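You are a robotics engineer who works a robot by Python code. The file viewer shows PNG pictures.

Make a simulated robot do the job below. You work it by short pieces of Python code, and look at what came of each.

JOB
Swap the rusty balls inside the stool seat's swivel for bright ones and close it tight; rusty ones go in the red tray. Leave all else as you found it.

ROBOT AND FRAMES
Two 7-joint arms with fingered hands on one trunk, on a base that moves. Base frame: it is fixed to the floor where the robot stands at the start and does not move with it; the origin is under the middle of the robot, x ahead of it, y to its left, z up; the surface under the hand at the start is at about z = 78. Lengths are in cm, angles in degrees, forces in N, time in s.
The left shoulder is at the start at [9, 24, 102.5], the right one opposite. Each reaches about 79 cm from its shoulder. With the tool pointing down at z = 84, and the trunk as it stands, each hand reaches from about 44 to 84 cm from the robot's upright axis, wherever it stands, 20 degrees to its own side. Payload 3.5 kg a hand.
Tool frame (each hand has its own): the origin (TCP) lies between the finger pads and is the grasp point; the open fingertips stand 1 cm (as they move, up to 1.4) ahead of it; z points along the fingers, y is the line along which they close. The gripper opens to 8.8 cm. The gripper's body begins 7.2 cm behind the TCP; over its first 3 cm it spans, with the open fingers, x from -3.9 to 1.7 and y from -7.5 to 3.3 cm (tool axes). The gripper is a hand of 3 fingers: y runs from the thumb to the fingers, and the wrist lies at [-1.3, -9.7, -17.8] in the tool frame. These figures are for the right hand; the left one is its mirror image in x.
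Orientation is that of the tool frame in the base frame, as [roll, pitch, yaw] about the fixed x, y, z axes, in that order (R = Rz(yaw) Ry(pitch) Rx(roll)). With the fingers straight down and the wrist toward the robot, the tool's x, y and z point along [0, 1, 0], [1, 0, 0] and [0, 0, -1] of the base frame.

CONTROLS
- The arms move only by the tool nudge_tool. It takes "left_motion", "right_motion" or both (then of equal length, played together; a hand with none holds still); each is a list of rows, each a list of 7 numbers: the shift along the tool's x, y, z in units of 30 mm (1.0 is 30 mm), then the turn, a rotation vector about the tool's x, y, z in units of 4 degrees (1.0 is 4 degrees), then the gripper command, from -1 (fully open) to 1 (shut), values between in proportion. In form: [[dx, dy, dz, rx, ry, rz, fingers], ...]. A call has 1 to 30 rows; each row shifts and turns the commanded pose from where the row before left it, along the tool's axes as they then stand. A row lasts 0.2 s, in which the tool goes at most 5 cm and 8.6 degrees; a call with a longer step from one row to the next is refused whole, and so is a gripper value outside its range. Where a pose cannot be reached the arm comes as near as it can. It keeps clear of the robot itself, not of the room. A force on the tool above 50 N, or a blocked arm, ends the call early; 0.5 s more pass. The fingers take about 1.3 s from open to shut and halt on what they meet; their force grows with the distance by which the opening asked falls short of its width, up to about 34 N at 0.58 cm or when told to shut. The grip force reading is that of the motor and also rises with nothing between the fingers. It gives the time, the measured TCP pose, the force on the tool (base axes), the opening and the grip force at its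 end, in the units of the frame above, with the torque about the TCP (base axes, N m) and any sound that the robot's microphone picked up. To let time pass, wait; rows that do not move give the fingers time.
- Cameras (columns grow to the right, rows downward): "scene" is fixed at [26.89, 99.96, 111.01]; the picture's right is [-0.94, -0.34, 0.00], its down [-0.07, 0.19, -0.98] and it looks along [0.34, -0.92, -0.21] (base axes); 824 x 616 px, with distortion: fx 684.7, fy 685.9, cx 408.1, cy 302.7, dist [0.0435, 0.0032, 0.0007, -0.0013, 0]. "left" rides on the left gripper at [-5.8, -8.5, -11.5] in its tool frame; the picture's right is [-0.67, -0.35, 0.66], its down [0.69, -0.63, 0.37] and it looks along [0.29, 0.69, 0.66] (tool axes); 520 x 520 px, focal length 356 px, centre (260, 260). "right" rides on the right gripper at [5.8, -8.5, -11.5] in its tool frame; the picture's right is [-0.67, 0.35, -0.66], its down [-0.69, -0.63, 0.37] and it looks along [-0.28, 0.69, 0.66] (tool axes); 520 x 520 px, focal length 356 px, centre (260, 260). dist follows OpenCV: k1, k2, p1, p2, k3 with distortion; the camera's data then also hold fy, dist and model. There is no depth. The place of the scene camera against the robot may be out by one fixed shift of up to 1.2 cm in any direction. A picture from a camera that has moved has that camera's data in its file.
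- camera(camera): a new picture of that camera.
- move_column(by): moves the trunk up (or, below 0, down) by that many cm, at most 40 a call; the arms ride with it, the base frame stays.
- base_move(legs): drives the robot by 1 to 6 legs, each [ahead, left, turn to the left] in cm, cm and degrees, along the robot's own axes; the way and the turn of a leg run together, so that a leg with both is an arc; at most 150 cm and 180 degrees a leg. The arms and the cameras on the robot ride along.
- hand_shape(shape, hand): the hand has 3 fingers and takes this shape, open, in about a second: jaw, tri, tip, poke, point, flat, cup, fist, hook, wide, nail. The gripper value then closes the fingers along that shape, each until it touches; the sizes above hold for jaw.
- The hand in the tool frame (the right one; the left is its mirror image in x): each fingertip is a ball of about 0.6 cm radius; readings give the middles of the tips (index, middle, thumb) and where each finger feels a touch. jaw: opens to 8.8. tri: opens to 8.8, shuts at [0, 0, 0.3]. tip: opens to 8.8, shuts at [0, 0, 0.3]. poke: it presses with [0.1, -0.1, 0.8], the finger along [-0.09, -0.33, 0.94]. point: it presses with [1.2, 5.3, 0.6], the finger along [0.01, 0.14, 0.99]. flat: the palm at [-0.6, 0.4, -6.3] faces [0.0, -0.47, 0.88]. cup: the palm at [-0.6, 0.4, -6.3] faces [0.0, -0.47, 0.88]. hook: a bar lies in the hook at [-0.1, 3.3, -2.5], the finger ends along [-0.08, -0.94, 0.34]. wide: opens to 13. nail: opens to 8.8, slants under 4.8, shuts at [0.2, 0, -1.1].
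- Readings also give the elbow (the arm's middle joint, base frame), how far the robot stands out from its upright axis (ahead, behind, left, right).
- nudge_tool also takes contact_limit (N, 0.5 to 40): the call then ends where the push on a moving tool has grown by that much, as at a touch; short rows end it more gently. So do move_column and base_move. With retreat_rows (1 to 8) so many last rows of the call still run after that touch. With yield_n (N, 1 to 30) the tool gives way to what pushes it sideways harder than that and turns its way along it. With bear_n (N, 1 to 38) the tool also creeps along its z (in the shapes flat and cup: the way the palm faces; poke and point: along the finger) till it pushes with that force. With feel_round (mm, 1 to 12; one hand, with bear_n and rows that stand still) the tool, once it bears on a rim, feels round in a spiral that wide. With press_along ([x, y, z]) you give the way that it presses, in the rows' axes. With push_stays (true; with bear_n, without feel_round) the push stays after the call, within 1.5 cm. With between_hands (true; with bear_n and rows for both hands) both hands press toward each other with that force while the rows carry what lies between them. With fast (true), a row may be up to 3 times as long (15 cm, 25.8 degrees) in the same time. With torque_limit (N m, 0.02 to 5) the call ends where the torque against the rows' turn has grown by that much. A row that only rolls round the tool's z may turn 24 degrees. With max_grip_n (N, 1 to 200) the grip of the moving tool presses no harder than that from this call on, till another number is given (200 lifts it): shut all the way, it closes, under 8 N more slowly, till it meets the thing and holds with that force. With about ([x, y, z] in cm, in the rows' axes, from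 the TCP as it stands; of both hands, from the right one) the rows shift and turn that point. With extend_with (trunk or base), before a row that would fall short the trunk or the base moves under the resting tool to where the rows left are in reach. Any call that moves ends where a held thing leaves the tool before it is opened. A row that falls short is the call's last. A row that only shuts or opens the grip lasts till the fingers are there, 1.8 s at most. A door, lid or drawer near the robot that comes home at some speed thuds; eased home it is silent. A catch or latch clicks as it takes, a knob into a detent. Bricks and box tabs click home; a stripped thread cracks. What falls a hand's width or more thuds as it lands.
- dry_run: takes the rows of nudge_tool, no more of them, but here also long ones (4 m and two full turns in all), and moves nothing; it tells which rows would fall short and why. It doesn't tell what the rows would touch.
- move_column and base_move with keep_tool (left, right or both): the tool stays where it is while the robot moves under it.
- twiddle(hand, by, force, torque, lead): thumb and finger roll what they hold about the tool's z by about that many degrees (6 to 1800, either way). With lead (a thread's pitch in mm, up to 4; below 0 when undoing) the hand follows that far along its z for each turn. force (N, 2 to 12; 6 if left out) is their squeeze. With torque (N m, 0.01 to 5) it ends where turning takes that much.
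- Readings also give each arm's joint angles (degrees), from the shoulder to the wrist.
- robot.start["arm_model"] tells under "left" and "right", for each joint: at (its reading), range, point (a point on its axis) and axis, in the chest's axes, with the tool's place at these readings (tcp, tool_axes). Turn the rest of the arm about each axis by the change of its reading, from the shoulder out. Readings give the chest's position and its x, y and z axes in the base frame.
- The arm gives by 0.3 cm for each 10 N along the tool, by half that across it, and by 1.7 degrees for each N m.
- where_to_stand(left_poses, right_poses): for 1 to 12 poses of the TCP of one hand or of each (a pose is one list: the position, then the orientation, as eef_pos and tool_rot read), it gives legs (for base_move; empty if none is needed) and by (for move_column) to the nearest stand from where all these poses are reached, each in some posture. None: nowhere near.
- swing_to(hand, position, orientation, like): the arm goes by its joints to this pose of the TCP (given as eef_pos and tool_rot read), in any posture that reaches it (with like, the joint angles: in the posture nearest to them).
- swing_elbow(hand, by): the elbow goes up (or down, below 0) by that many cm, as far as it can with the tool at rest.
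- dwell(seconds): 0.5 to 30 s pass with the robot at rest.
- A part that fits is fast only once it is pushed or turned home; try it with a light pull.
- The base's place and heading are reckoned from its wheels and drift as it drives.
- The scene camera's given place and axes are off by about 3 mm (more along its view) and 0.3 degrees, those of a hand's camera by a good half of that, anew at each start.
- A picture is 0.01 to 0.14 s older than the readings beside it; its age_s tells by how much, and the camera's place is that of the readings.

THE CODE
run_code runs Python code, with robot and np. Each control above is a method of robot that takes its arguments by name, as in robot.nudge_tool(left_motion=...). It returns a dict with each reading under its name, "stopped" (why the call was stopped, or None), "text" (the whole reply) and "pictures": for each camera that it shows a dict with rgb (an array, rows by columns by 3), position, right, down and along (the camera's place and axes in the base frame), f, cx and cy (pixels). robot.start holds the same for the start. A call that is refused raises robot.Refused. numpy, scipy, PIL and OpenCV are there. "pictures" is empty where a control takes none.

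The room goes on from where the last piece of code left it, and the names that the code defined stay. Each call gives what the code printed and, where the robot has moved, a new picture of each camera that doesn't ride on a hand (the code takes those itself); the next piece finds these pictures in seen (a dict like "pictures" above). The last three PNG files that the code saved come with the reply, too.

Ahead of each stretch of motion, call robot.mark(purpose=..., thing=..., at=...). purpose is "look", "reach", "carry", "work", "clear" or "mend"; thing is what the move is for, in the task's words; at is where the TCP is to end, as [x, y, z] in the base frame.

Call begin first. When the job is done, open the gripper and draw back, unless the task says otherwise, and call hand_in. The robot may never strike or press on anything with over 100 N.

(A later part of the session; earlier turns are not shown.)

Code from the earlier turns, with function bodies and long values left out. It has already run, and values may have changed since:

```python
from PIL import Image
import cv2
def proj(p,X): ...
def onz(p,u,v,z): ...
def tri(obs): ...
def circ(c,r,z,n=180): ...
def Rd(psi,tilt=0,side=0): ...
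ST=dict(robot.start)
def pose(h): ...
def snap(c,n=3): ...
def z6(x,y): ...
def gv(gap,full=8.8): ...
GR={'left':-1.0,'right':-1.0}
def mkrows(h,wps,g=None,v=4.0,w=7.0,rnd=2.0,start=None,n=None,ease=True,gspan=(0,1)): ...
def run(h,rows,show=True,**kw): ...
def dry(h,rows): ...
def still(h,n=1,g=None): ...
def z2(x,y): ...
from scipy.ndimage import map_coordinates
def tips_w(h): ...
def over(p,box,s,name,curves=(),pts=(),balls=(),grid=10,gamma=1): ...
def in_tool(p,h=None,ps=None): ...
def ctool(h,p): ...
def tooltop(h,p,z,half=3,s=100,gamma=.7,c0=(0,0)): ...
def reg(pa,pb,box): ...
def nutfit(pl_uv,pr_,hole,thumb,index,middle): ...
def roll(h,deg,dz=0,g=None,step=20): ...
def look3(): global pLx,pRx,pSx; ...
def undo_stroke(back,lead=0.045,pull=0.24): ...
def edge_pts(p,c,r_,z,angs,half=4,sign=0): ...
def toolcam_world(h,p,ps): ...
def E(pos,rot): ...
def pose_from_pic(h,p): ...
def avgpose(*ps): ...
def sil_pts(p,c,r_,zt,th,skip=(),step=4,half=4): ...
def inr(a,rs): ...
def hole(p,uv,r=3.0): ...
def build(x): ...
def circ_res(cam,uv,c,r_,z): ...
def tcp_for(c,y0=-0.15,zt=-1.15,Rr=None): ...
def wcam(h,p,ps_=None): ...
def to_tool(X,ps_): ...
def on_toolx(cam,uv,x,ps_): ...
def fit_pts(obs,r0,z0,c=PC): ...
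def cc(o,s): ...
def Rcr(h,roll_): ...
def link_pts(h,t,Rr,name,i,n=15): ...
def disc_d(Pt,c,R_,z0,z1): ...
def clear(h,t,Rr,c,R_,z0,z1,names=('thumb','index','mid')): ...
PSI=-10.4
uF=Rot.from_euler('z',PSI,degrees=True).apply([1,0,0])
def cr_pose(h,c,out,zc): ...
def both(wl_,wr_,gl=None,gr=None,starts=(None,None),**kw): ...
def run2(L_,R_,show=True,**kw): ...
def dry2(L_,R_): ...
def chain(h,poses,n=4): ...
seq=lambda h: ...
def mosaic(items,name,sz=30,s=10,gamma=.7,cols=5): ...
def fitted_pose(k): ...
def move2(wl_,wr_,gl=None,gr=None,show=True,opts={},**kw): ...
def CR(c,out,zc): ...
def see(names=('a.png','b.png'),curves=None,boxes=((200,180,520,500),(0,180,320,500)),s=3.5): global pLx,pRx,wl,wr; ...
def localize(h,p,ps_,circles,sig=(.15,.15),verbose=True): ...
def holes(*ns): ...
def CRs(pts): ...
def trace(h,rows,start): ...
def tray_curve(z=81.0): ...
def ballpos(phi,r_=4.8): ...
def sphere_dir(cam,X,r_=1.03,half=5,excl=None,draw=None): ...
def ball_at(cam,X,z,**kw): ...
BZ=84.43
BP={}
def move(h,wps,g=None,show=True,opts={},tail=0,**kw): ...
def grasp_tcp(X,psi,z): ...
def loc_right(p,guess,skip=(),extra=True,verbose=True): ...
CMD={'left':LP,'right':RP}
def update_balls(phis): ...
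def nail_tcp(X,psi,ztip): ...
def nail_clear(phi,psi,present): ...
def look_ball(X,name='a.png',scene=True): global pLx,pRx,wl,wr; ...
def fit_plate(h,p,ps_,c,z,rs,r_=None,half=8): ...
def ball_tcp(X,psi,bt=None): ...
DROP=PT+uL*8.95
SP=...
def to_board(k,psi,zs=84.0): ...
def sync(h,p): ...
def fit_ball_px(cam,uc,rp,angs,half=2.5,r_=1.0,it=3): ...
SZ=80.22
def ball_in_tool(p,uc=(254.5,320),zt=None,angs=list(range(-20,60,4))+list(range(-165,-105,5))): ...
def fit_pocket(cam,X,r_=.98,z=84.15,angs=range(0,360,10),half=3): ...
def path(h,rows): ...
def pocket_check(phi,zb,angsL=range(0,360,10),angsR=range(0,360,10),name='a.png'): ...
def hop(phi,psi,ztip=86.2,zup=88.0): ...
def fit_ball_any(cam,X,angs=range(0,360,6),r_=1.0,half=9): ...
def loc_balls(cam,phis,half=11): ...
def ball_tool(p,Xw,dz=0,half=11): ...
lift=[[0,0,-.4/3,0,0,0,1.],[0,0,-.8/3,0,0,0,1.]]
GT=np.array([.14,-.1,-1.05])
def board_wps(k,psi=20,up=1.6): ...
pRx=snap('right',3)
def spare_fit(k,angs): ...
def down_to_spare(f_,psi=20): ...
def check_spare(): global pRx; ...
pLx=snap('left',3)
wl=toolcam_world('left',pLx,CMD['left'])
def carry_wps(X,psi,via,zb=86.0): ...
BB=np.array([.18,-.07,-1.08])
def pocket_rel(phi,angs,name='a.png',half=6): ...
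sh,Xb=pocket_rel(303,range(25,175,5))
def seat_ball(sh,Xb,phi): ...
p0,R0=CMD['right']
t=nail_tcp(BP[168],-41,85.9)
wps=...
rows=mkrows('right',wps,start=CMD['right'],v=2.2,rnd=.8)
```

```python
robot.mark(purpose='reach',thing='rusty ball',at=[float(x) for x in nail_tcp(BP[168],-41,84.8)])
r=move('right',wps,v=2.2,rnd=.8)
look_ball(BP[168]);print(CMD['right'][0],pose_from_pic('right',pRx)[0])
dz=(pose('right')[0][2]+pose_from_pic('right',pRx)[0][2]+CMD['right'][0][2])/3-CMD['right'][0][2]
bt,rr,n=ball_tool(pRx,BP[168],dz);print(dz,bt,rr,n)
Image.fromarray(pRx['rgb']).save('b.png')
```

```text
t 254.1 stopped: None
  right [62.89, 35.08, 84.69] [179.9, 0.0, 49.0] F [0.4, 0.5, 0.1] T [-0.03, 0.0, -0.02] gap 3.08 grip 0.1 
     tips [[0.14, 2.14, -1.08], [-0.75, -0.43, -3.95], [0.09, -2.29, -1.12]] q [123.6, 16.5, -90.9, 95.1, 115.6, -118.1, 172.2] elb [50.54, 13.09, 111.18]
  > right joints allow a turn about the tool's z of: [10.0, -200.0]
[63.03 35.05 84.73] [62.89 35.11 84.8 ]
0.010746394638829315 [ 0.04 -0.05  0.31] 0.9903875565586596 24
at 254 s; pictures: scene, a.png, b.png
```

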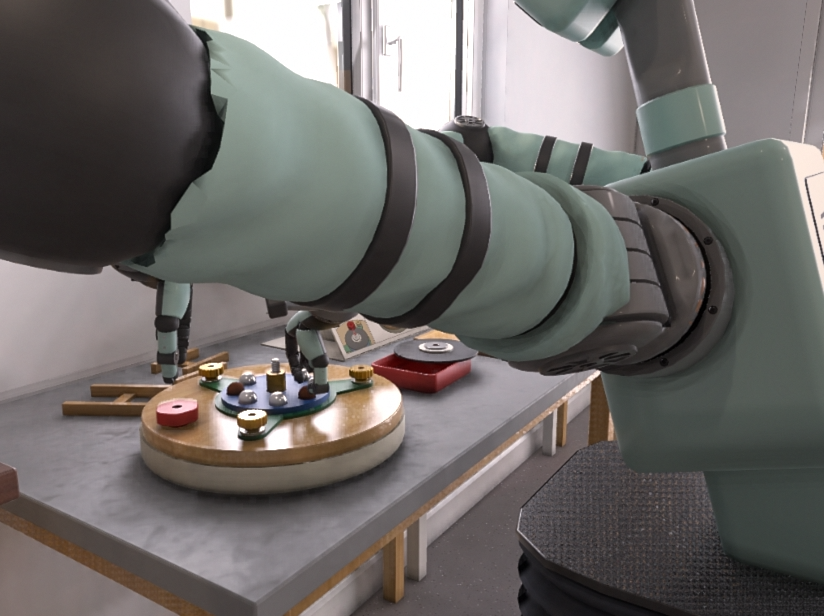

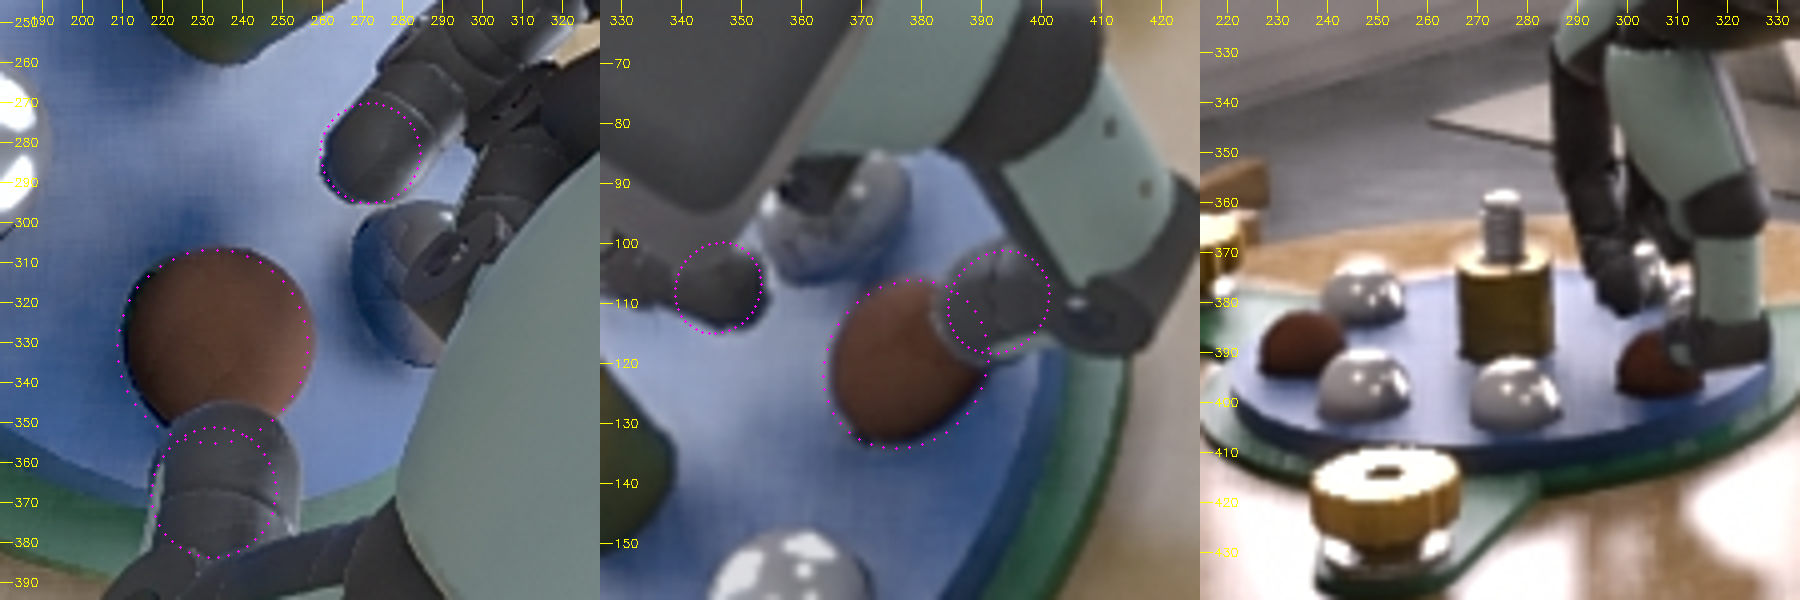

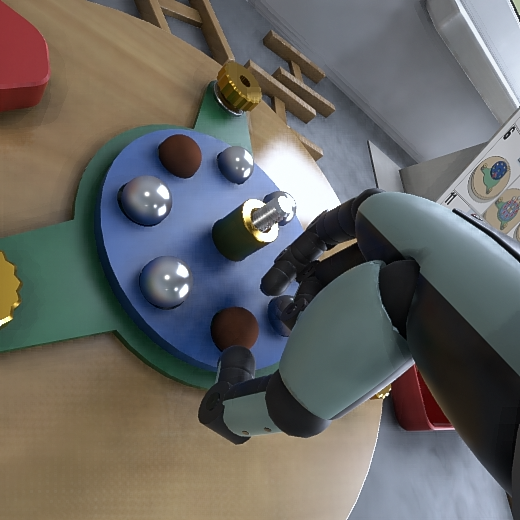

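```python
def down_rusty(bt,phi):
    p0,R0=CMD['right'];sh=R0@np.array([bt[0]-.17,bt[1]+.08,0]);print(sh)
    t=p0+sh+[0,0,-(bt[2]+.86)]
    r=move('right',[(p0+sh+[0,0,-.25],R0),(t,R0)],g=gv(2.55),v=.4,rnd=.15,opts=dict(contact_limit=2))
    look_ball(BP[phi]);print(CMD['right'][0],pose_from_pic('right',pRx)[0])
    dz=(pose('right')[0][2]+pose_from_pic('right',pRx)[0][2])/2-CMD['right'][0][2];print(ball_tool(pRx,BP[phi],dz))
down_rusty(bt,168)
```

```text
[-0.06 -0.12  0.  ]
t 255.3 stopped: None
  right [62.83, 34.99, 83.65] [179.9, 0.1, 49.1] F [-0.7, 0.8, 1.6] T [0.0, -0.04, 0.0] gap 2.48 grip 0.1 
     tips [[0.17, 1.66, -1.09], [-0.7, -0.32, -4.0], [0.11, -1.96, -1.19]] q [122.3, 16.1, -91.7, 95.2, 113.9, -117.3, 172.3] elb [50.64, 13.35, 110.45]
  > right_touch: [[0.47, 1.44, -0.47], -, -]
  > right joints allow a turn about the tool's z of: [0.0, -200.0]
[62.97 34.93 83.56] [63.03 34.99 83.69]
(array([ 0.13, -0.11, -0.76]), np.float64(1.0020190090913283), np.int64(27))
at 255 s; pictures: scene, a.png
```

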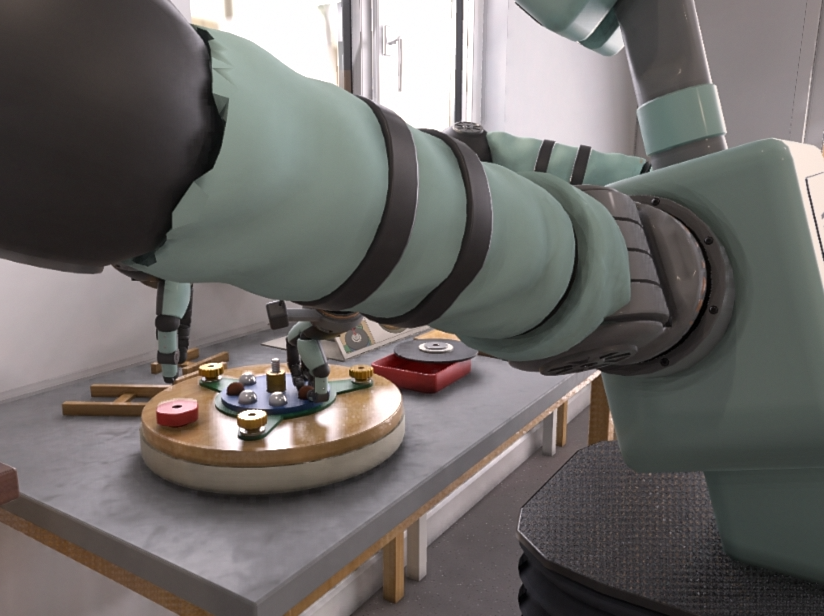

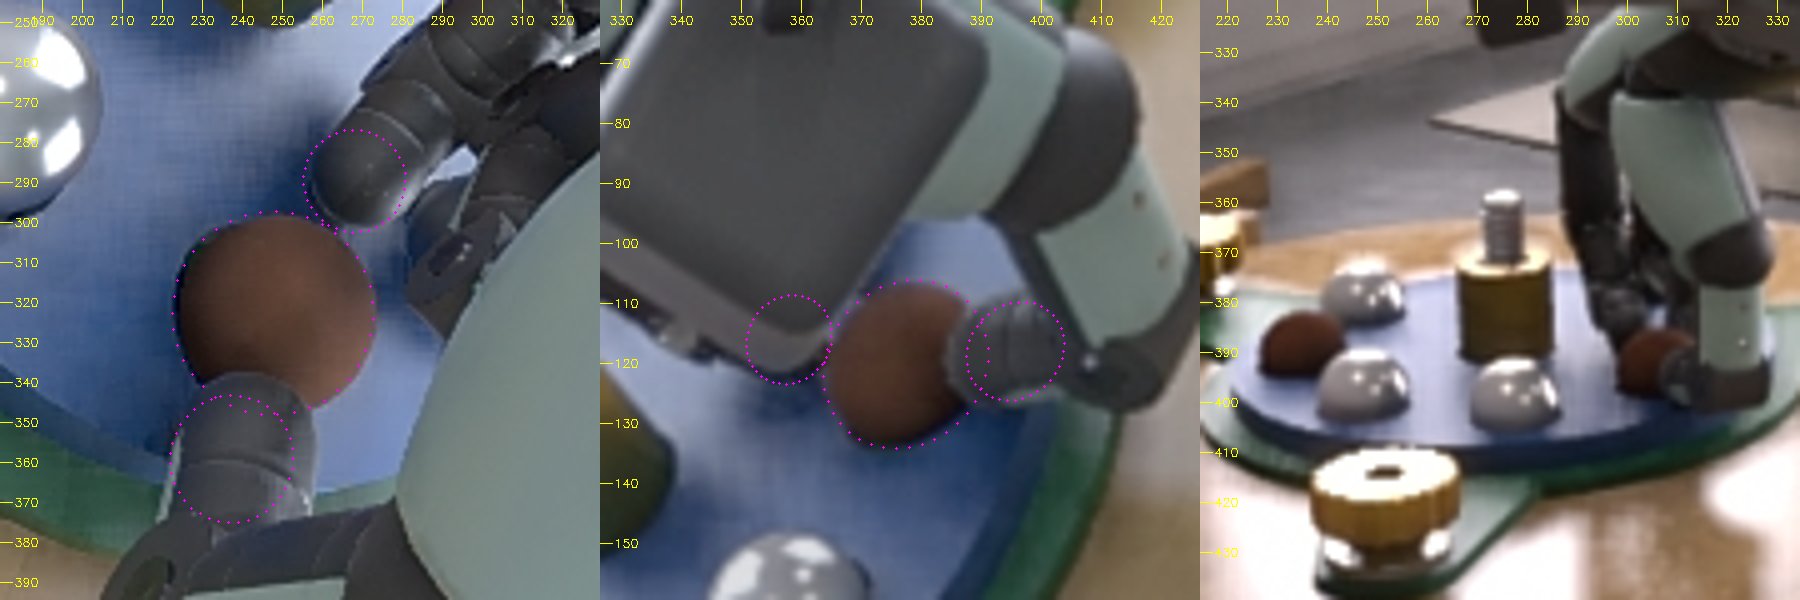

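```python
r=run('right',still('right',2)+still('right',1,1.0)+still('right',3,1.0),max_grip_n=5,bear_n=2.5)
look_ball(BP[168]);CMD['right']=(avgpose(pose('right'),pose_from_pic('right',pRx))[0],Rd(-41));P168=CMD['right'][0].copy()
p0=CMD['right'][0]
D3=np.r_[np.array(DROP)[:2]-uF[:2]*2.3,81.7];t=ball_tcp(D3,PSI);print(t)
wps=[(p0+[0,0,1.2],Rd(-41)),(p0+[0,0,3.8],Rd(-41)),([61.5,28,87.8],Rd(-33)),([t[0]+.4,t[1]+2,86.2],Rd(PSI)),(t+[0,0,2.6],Rd(PSI)),(t,Rd(PSI))]
rows=lift+mkrows('right',wps[1:],start=wps[0],v=2.6,rnd=1.1)
dry('right',rows);print(path('right',rows).round(2))
```

```text
t 257.0 stopped: None
  right [62.84, 35.03, 83.66] [179.9, 0.1, 49.1] F [-0.5, -0.4, 2.0] T [0.03, -0.03, 0.01] gap 1.52 grip 4.6 
     tips [[0.28, 1.12, -1.13], [-0.7, -0.4, -4.38], [0.16, -1.53, -1.12]] q [122.3, 16.0, -91.7, 95.0, 113.9, -117.3, 172.3] elb [50.64, 13.35, 110.45]
  > right_touch: [[0.28, 0.83, -0.79], -, [0.28, -1.06, -1.01]]
  > right joints allow a turn about the tool's z of: [0.0, -200.0]
[57.9  11.1  80.85]
DRY 18 every row is in reach
right fingertips at the last pose, as now bent (base frame): [[59.2, 11.1, 81.9], [57.5, 10.4, 85.2], [56.5, 11.5, 82.0]]
[[62.94 35.03 84.08]
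 [62.94 35.03 84.88]
 [62.93 35.02 85.36]
 [62.9  34.87 86.59]
 [62.66 33.67 87.48]
 [62.18 31.35 87.65]
 [61.69 28.92 87.74]
 [61.18 26.5  87.63]
 [60.66 24.09 87.38]
 [60.14 21.67 87.12]
 [59.62 19.26 86.86]
 [59.1  16.84 86.6 ]
 [58.59 14.45 86.3 ]
 [58.2  12.57 85.32]
 [57.98 11.48 83.68]
 [57.91 11.14 82.2 ]
 [57.9  11.11 81.2 ]
 [57.9  11.1  80.85]]
at 257 s; pictures: scene, a.png
```

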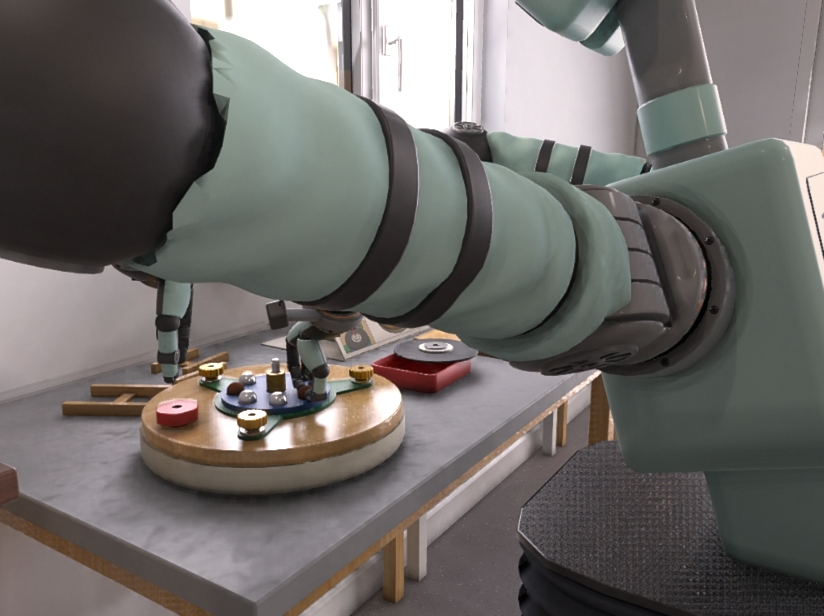

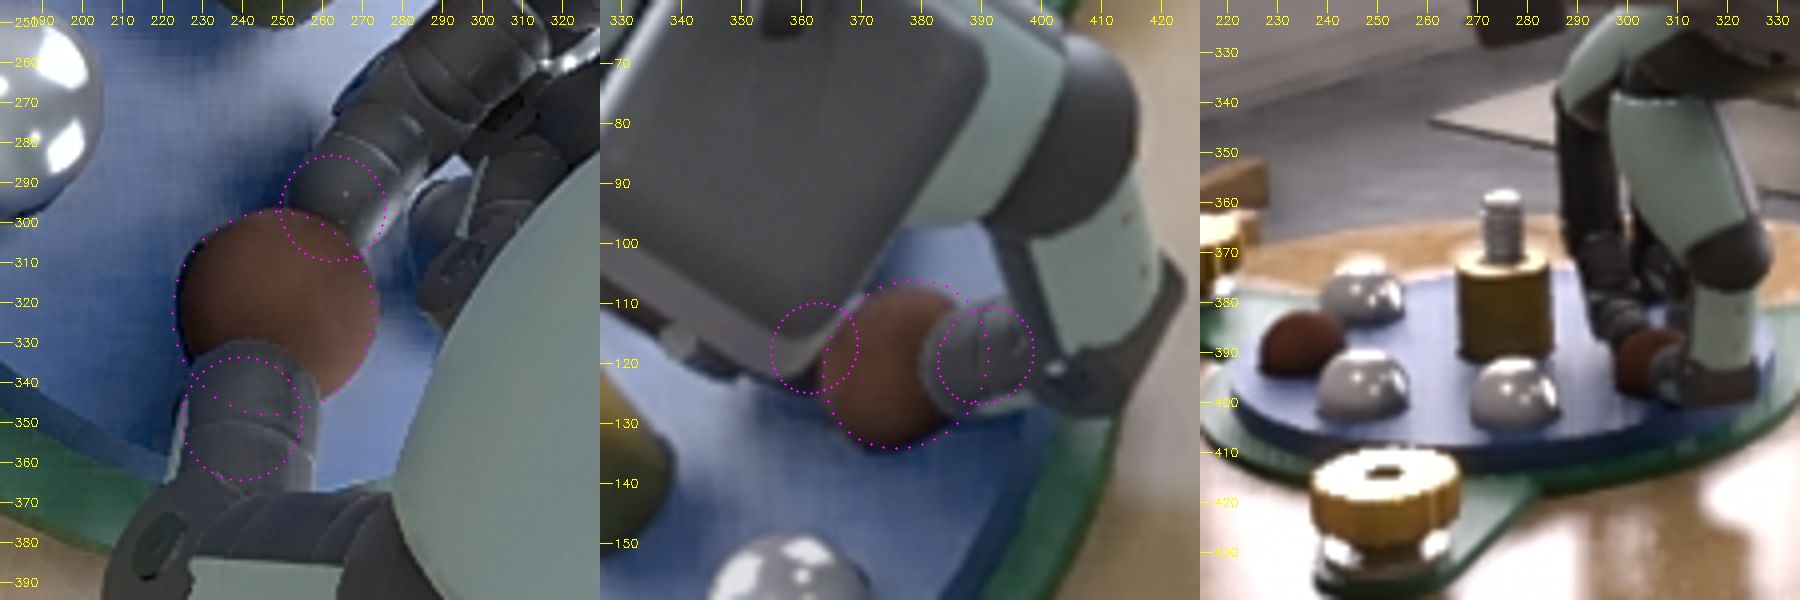

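```python
robot.mark(purpose='carry',thing='rusty ball',at=[float(x) for x in t])
r=run('right',rows[:2]);print(ST.get('right_touch'))
ok=ST['right_finger_gap']>1.25 and not r['stopped'];print(ok)
if ok:
    r=run('right',rows[2:]);CMD['right']=(t,Rd(PSI)) if not r['stopped'] else pose('right')
    pRx=snap('right',2);wr=toolcam_world('right',pRx,CMD['right'])
    over(wr,(0,100,420,520),2.2,'a.png',balls=[(D3,1),(np.r_[D3[:2],79.3],1),(np.r_[np.array(DROP)[:2],79.3],1)],gamma=.7,grid=20)
```

```text
t 257.8 stopped: None
  right [62.91, 35.14, 84.85] [179.9, 0.1, 49.1] F [-0.1, 0.0, -0.4] T [0.02, 0.0, -0.04] gap 1.47 grip 5.3 
     tips [[0.26, 1.21, -1.01], [-0.64, -0.28, -4.77], [0.16, -1.53, -1.12]] q [123.9, 16.6, -91.2, 95.1, 115.7, -117.6, 171.8] elb [50.39, 13.21, 111.3]
  > right_touch: [[0.2, 0.94, -0.91], -, [0.16, -1.11, -0.96]]
  > right joints allow a turn about the tool's z of: [10.0, -200.0]
[[0.2, 0.94, -0.91], None, [0.16, -1.11, -0.96]]
True
t 261.4 stopped: None
  right [57.92, 10.97, 80.76] [-179.8, 0.3, 79.6] F [-0.2, 0.2, -0.8] T [0.0, -0.02, 0.02] gap 1.45 grip 5.3 
     tips [[0.26, 1.21, -1.01], [-0.64, -0.28, -4.77], [0.16, -1.53, -1.12]] q [88.6, 71.6, -76.4, 136.7, 73.8, -93.7, 118.5] elb [36.82, -14.58, 103.87]
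  > right_touch: [[0.23, 0.87, -0.86], -, [0.12, -1.08, -1.05]]
  > right joints allow a turn about the tool's z of: [40.0, -160.0]
at 261 s; pictures: scene, a.png
```

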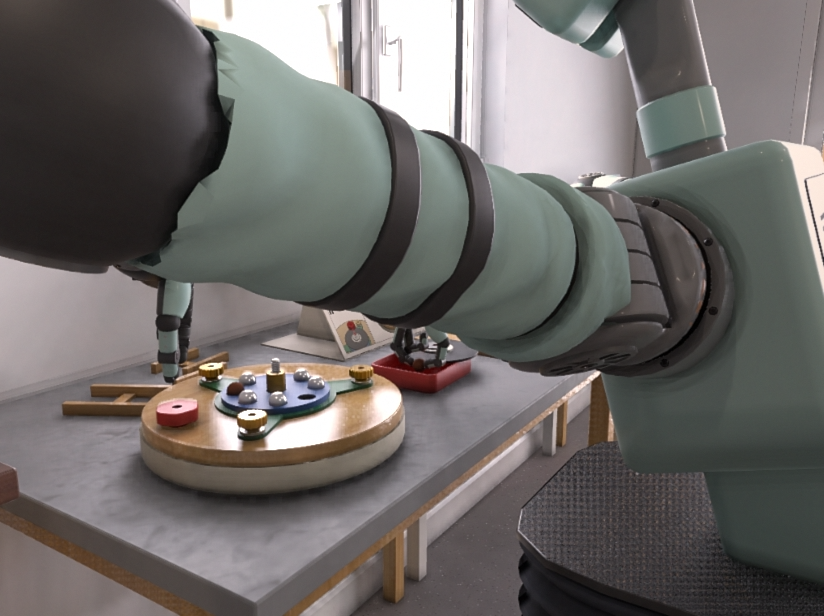

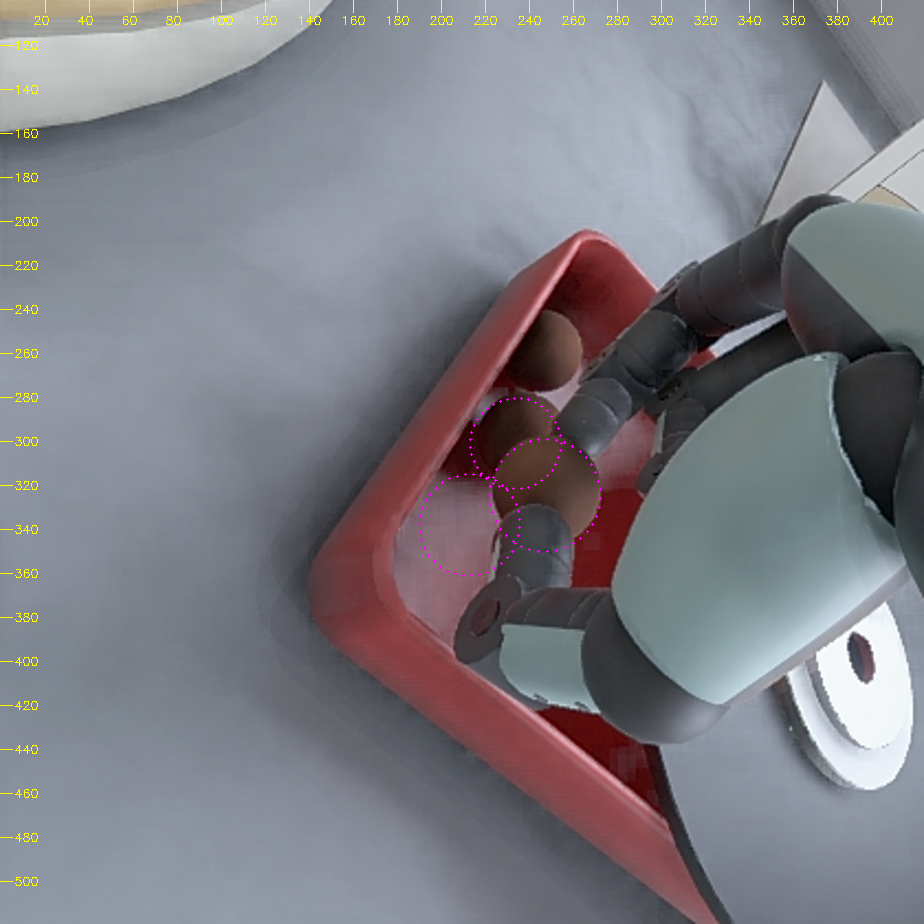

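```python
robot.mark(purpose='clear',thing='rusty ball',at=[float(x) for x in CMD['right'][0]])
r=run('right',still('right',1,gv(3.0)))
pRx=snap('right',1);wr=toolcam_world('right',pRx,CMD['right']);over(wr,(100,180,400,480),2.5,'a.png',gamma=.7,grid=20);sync('right',pRx)
SP[3]=np.array([45.52,-20.25,SZ])
wps=board_wps(3,psi=15);rows=mkrows('right',wps,start=CMD['right'],v=3.4,rnd=1.2)
d_=dry('right',rows+[[0,0,1.6/3,0,0,0,GR['right']]]);print(path('right',rows).round(2))
```

```text
t 263.4 stopped: None
  right [57.79, 10.97, 80.73] [-179.8, 0.3, 79.6] F [-1.0, -0.5, 0.1] T [-0.01, 0.01, -0.04] gap 2.99 grip 0.2 
     tips [[0.15, 2.15, -0.92], [-0.75, -0.27, -4.05], [0.13, -2.21, -1.16]] q [88.6, 71.4, -76.5, 136.7, 73.8, -93.8, 118.7] elb [36.81, -14.31, 104.06]
  > right joints allow a turn about the tool's z of: [40.0, -160.0]
DRY 16 every row is in reach
right fingertips at the last pose, as now bent (base frame): [[47.8, -19.7, 80.2], [45.7, -21.1, 83.2], [43.7, -20.9, 80.4]]
[[ 57.9   11.04  81.46]
 [ 57.83  10.8   83.19]
 [ 57.19   8.77  84.03]
 [ 56.2    5.6   84.14]
 [ 55.2    2.4   84.24]
 [ 54.2   -0.81  84.34]
 [ 53.2   -4.01  84.44]
 [ 52.2   -7.21  84.54]
 [ 51.2  -10.41  84.64]
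 [ 50.19 -13.6   84.73]
 [ 48.79 -16.4   84.3 ]
 [ 47.1  -18.55  83.37]
 [ 45.98 -19.95  82.35]
 [ 45.7  -20.31  81.22]
 [ 45.65 -20.36  80.77]]
at 263 s; pictures: scene, a.png
```

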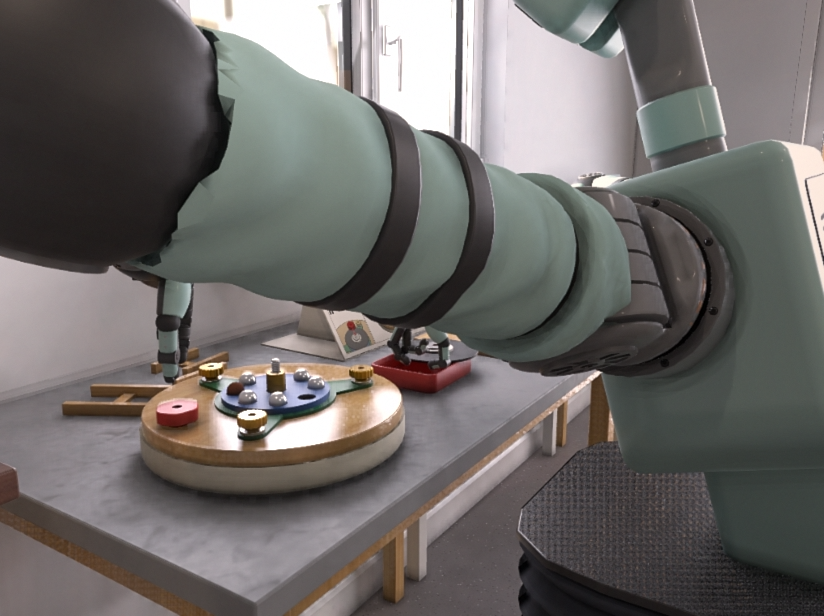

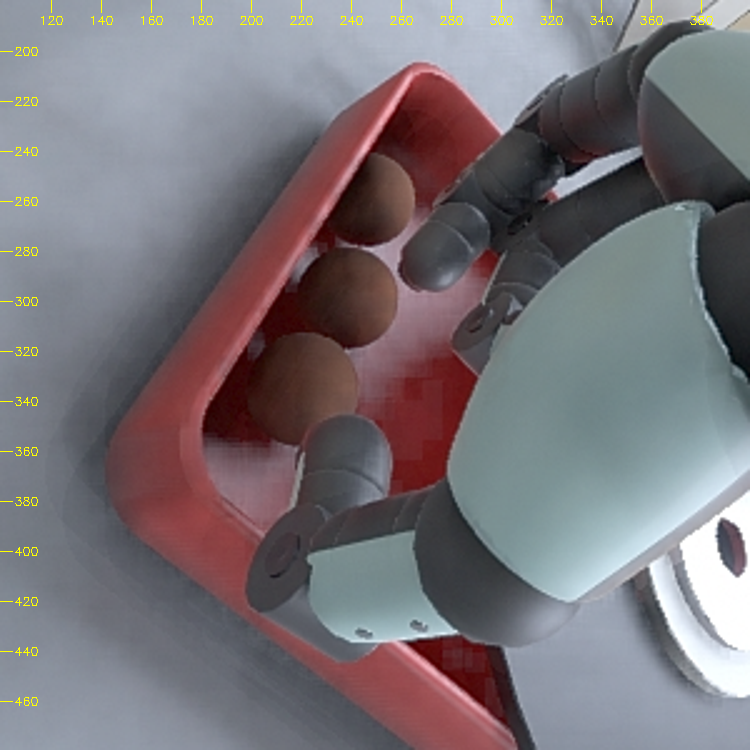

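```python
w0=toolcam_world('right',pRx,(np.array([42.62,-9.28,82.22]),Rd(20)));w1=toolcam_world('right',pRx,(np.array([42.1,-14.44,80.8]),Rd(20)))
print(tri([(w0,400.5,426),(w1,423,446)]),onz(w0,388,428,79.2),onz(w0,428,512,79.2))
```

```text
(array([ -4.44,  21.23, 118.68]), [1.42, 1.42]) [ 51.82 -21.8   79.2 ] [ 50.92 -27.65  79.2 ]
at 263 s; pictures: none, as the robot has not moved
```

```python
robot.mark(purpose='reach',thing='bright ball',at=[float(x) for x in ball_tcp(SP[3],15,GT)])
r=move('right',wps,v=3.4,rnd=1.2)
pRx=snap('right',3);wr=toolcam_world('right',pRx,CMD['right']);print(CMD['right'][0],pose_from_pic('right',pRx)[0])
f3=spare_fit(3,list(range(-115,25,5)))
over(wr,(0,200,430,520),2.6,'a.png',balls=[(SP[k],1.0) for k in(4,)]+[(f3[0],1)],gamma=.8,grid=20);pR_b3=pRx;wr_b3=wr
```

```text
t 266.8 stopped: None
  right [45.83, -20.44, 80.7] [-179.9, -0.1, 105.1] F [0.6, -0.2, 0.8] T [0.01, 0.03, -0.01] gap 2.99 grip 0.0 
     tips [[0.15, 2.15, -0.92], [-0.75, -0.27, -4.05], [0.13, -2.21, -1.16]] q [78.6, 121.4, -93.1, 108.5, 150.2, -33.7, -46.4] elb [13.15, -16.04, 113.34]
  > right joints allow a turn about the tool's z of: [10.0, -20.0]
[ 45.65 -20.36  80.77] [ 45.79 -20.49  80.99]
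3 [225.65 329.92] [ 45.28 -20.1   80.3 ] 25 0.32
at 267 s; pictures: scene, a.png
```

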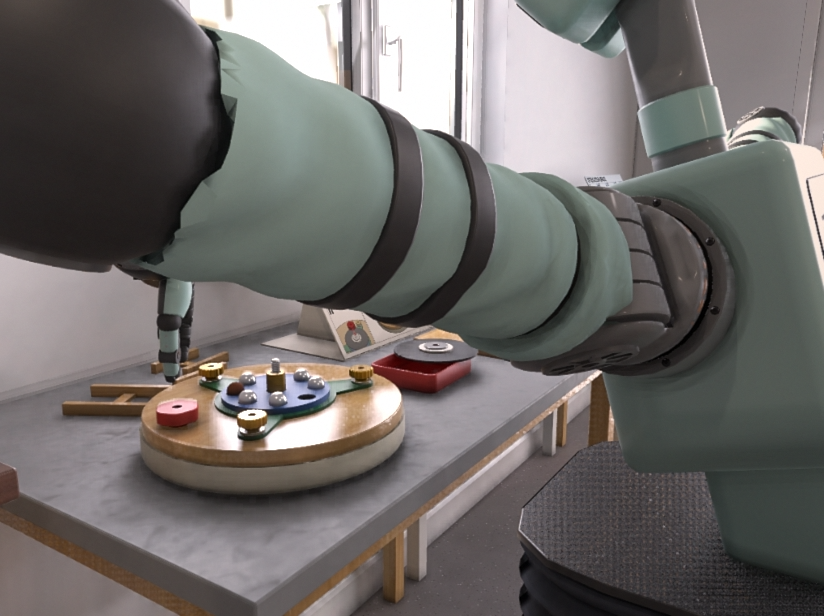

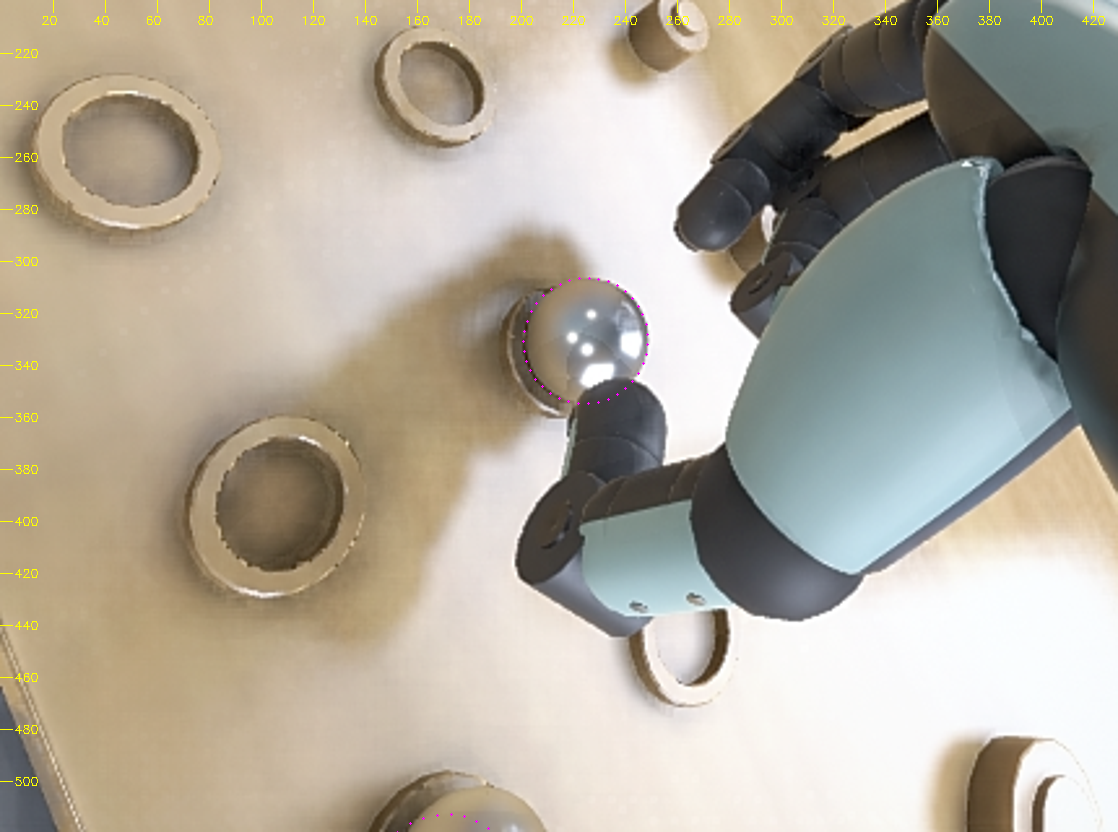

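```python
ft=down_to_spare(f3,psi=15)
```

```text
[ 45.32 -20.11  80.25] [ 45.45 -20.22  79.2 ]
t 268.0 stopped: None
  right [45.66, -20.25, 79.3] [-179.9, -0.1, 105.1] F [0.1, 0.5, -0.4] T [-0.01, 0.03, -0.01] gap 2.99 grip 0.0 
     tips [[0.15, 2.15, -0.92], [-0.75, -0.27, -4.05], [0.13, -2.21, -1.16]] q [78.3, 120.3, -95.5, 108.6, 151.2, -30.8, -49.9] elb [13.43, -16.09, 113.06]
  > right joints allow a turn about the tool's z of: [10.0, -20.0]
ball in tool [ 0.12 -0.01 -0.98] 25 0.52 at z-1.05 [ 0.16 -0.06 -1.05] [ 45.63 -20.3   79.15]
at 268 s; pictures: scene, a.png
```

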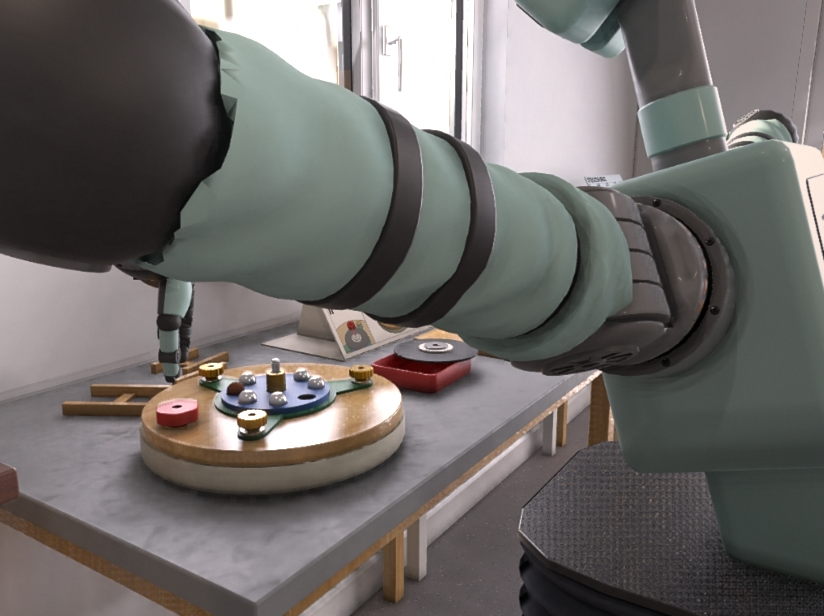

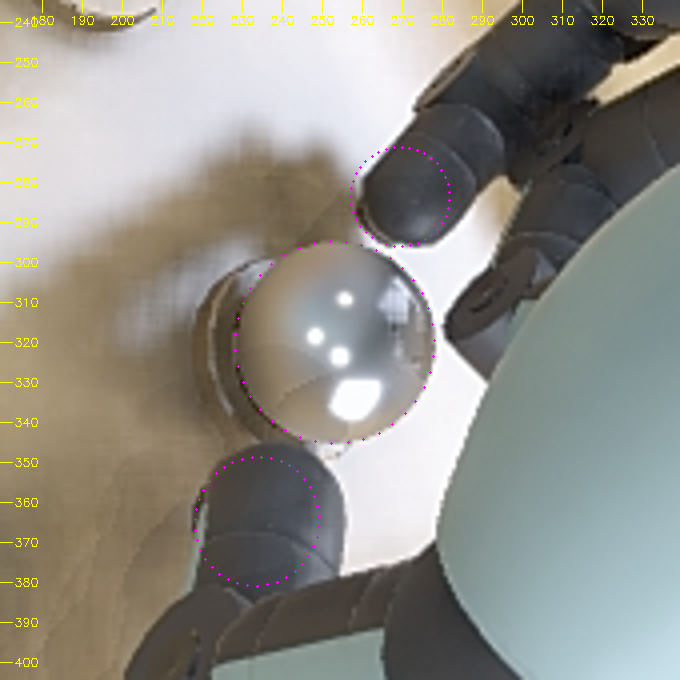

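```python
r=run('right',still('right',1,gv(2.7))+still('right',1,1.0)+still('right',2,1.0),max_grip_n=5)
ft=check_spare();sync('right',pRx);print(CMD['right'][0],P168)
def carry_wps(X,psi,via,y0,zb=86.0):
    p0,R0=CMD['right'];t=ball_tcp([X[0],X[1],zb],psi,BB);u=(t-p0)[:2];u/=np.linalg.norm(u)
    return [(p0+[0,0,3.0],Rd(y0)),(p0+np.r_[u*5.8,7.2],Rd(y0+(psi-y0)*.1)),(np.r_[t[:2]+via[:2],via[2]],Rd(psi+(y0-psi)*.1)),(t+[0,0,via[3]],Rd(psi)),(t,Rd(psi))]
X=P168+[0.03,-.05,0]+Rd(-41)@np.array([.17,-.11,0])
wps=carry_wps(X,-41,np.array([-1.8,-5,88.0,2.6]),15)
rows=mkrows('right',wps,start=CMD['right'],v=3.2,rnd=1.3);dry('right',rows+[[0,0,1.2/3,0,0,0,1]]);print(path('right',rows).round(2))
```

```text
t 269.7 stopped: None
  right [45.67, -20.24, 79.33] [-179.9, -0.1, 105.1] F [0.1, -0.1, 1.1] T [0.02, 0.01, 0.02] gap 1.53 grip 5.2 
     tips [[0.25, 1.24, -0.99], [-0.71, -0.24, -4.44], [0.17, -1.59, -1.15]] q [78.3, 120.3, -95.4, 108.6, 151.1, -30.8, -49.8] elb [13.43, -16.09, 113.06]
  > right_touch: [[0.24, 0.88, -0.97], -, [0.24, -1.11, -1.15]]
  > right joints allow a turn about the tool's z of: [10.0, -20.0]
ball in tool [ 0.41 -0.41 -1.41] 25 0.62 at z-1.05 [ 0.23 -0.13 -1.05] [ 45.64 -20.28  79.18]
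[ 45.59 -20.25  79.24] [62.94 35.03 83.68]
DRY 27 every row is in reach
right fingertips at the last pose, as now bent (base frame): [[63.8, 34.4, 84.8], [62.1, 34.7, 88.3], [61.7, 36.3, 85.0]]
[[ 45.59 -20.24  79.62]
 [ 45.61 -20.18  80.72]
 [ 45.76 -19.71  82.28]
 [ 46.25 -18.14  83.83]
 [ 46.93 -15.95  85.45]
 [ 47.76 -13.29  86.44]
 [ 48.7  -10.26  86.59]
 [ 49.64  -7.21  86.7 ]
 [ 50.58  -4.16  86.81]
 [ 51.52  -1.12  86.91]
 [ 52.46   1.93  87.02]
 [ 53.4    4.98  87.13]
 [ 54.34   8.02  87.23]
 [ 55.29  11.07  87.34]
 [ 56.23  14.12  87.44]
 [ 57.17  17.16  87.55]
 [ 58.11  20.21  87.66]
 [ 59.04  23.24  87.76]
 [ 59.95  26.17  87.87]
 [ 60.8   28.92  87.95]
 [ 61.63  31.37  87.86]
 [ 62.35  33.4   87.61]
 [ 62.78  34.59  86.95]
 [ 62.9   34.93  85.94]
 [ 62.92  34.99  85.18]
 [ 62.93  35.    84.92]]
at 270 s; pictures: scene, a.png
```

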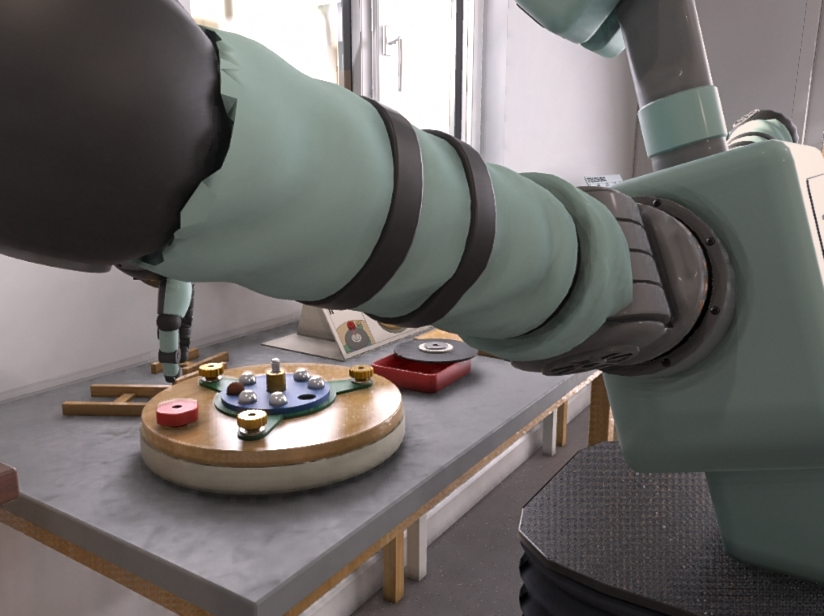

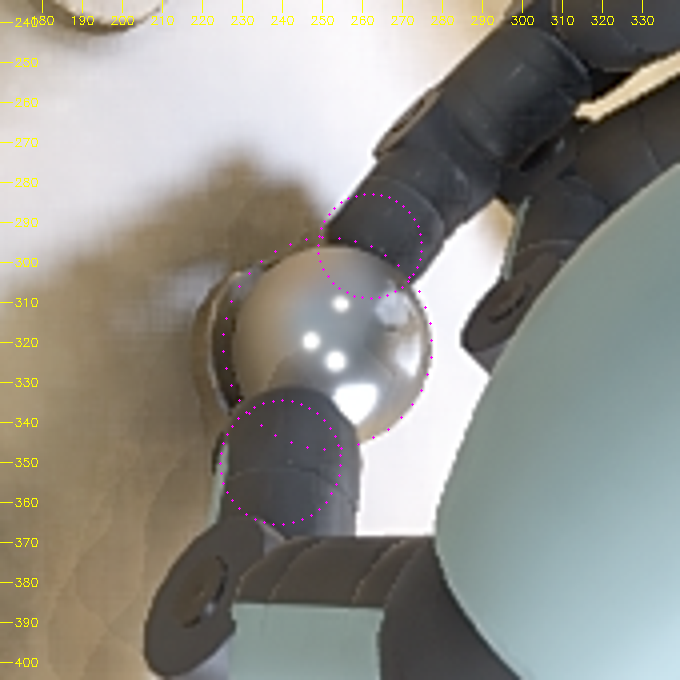

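```python
robot.mark(purpose='carry',thing='bright ball',at=[62.93,35.0,83.75])
r=move('right',wps,v=3.2,rnd=1.3)
BB=np.array([.19,-.1,-1.06])
look_ball(np.r_[X[:2],86.0],name='b.png')
print(CMD['right'][0],pose_from_pic('right',pRx)[0])
sh,Xb=pocket_rel(168,range(10,160,5));print(fit_pocket(wl,BP[168],angs=range(0,250,10)))
```

```text
t 275.6 stopped: None
  right [62.86, 35.03, 84.9] [-180.0, -0.3, 49.3] F [0.1, -0.2, 0.4] T [0.04, -0.03, -0.01] gap 1.47 grip 4.8 
     tips [[0.25, 1.24, -0.99], [-0.66, -0.21, -4.8], [0.22, -1.43, -1.14]] q [124.3, 16.9, -91.6, 95.7, 115.2, -116.4, 171.6] elb [50.38, 13.21, 111.69]
  > right_touch: [[0.21, 0.86, -0.99], -, [0.25, -1.08, -1.02]]
  > right joints allow a turn about the tool's z of: [10.0, -200.0]
[62.93 35.   84.92] [62.88 35.02 85.01]
hand [62.87 35.03 84.95] ball [62.92 35.23 86.01] pocket (array([62.9 , 35.25, 84.43]), np.float64(1.01901502607241), 30) shift [-0.02  0.02]
(array([62.95, 35.39, 84.43]), np.float64(0.9709886766808289), 24)
at 276 s; pictures: scene, b.png, a.png
```

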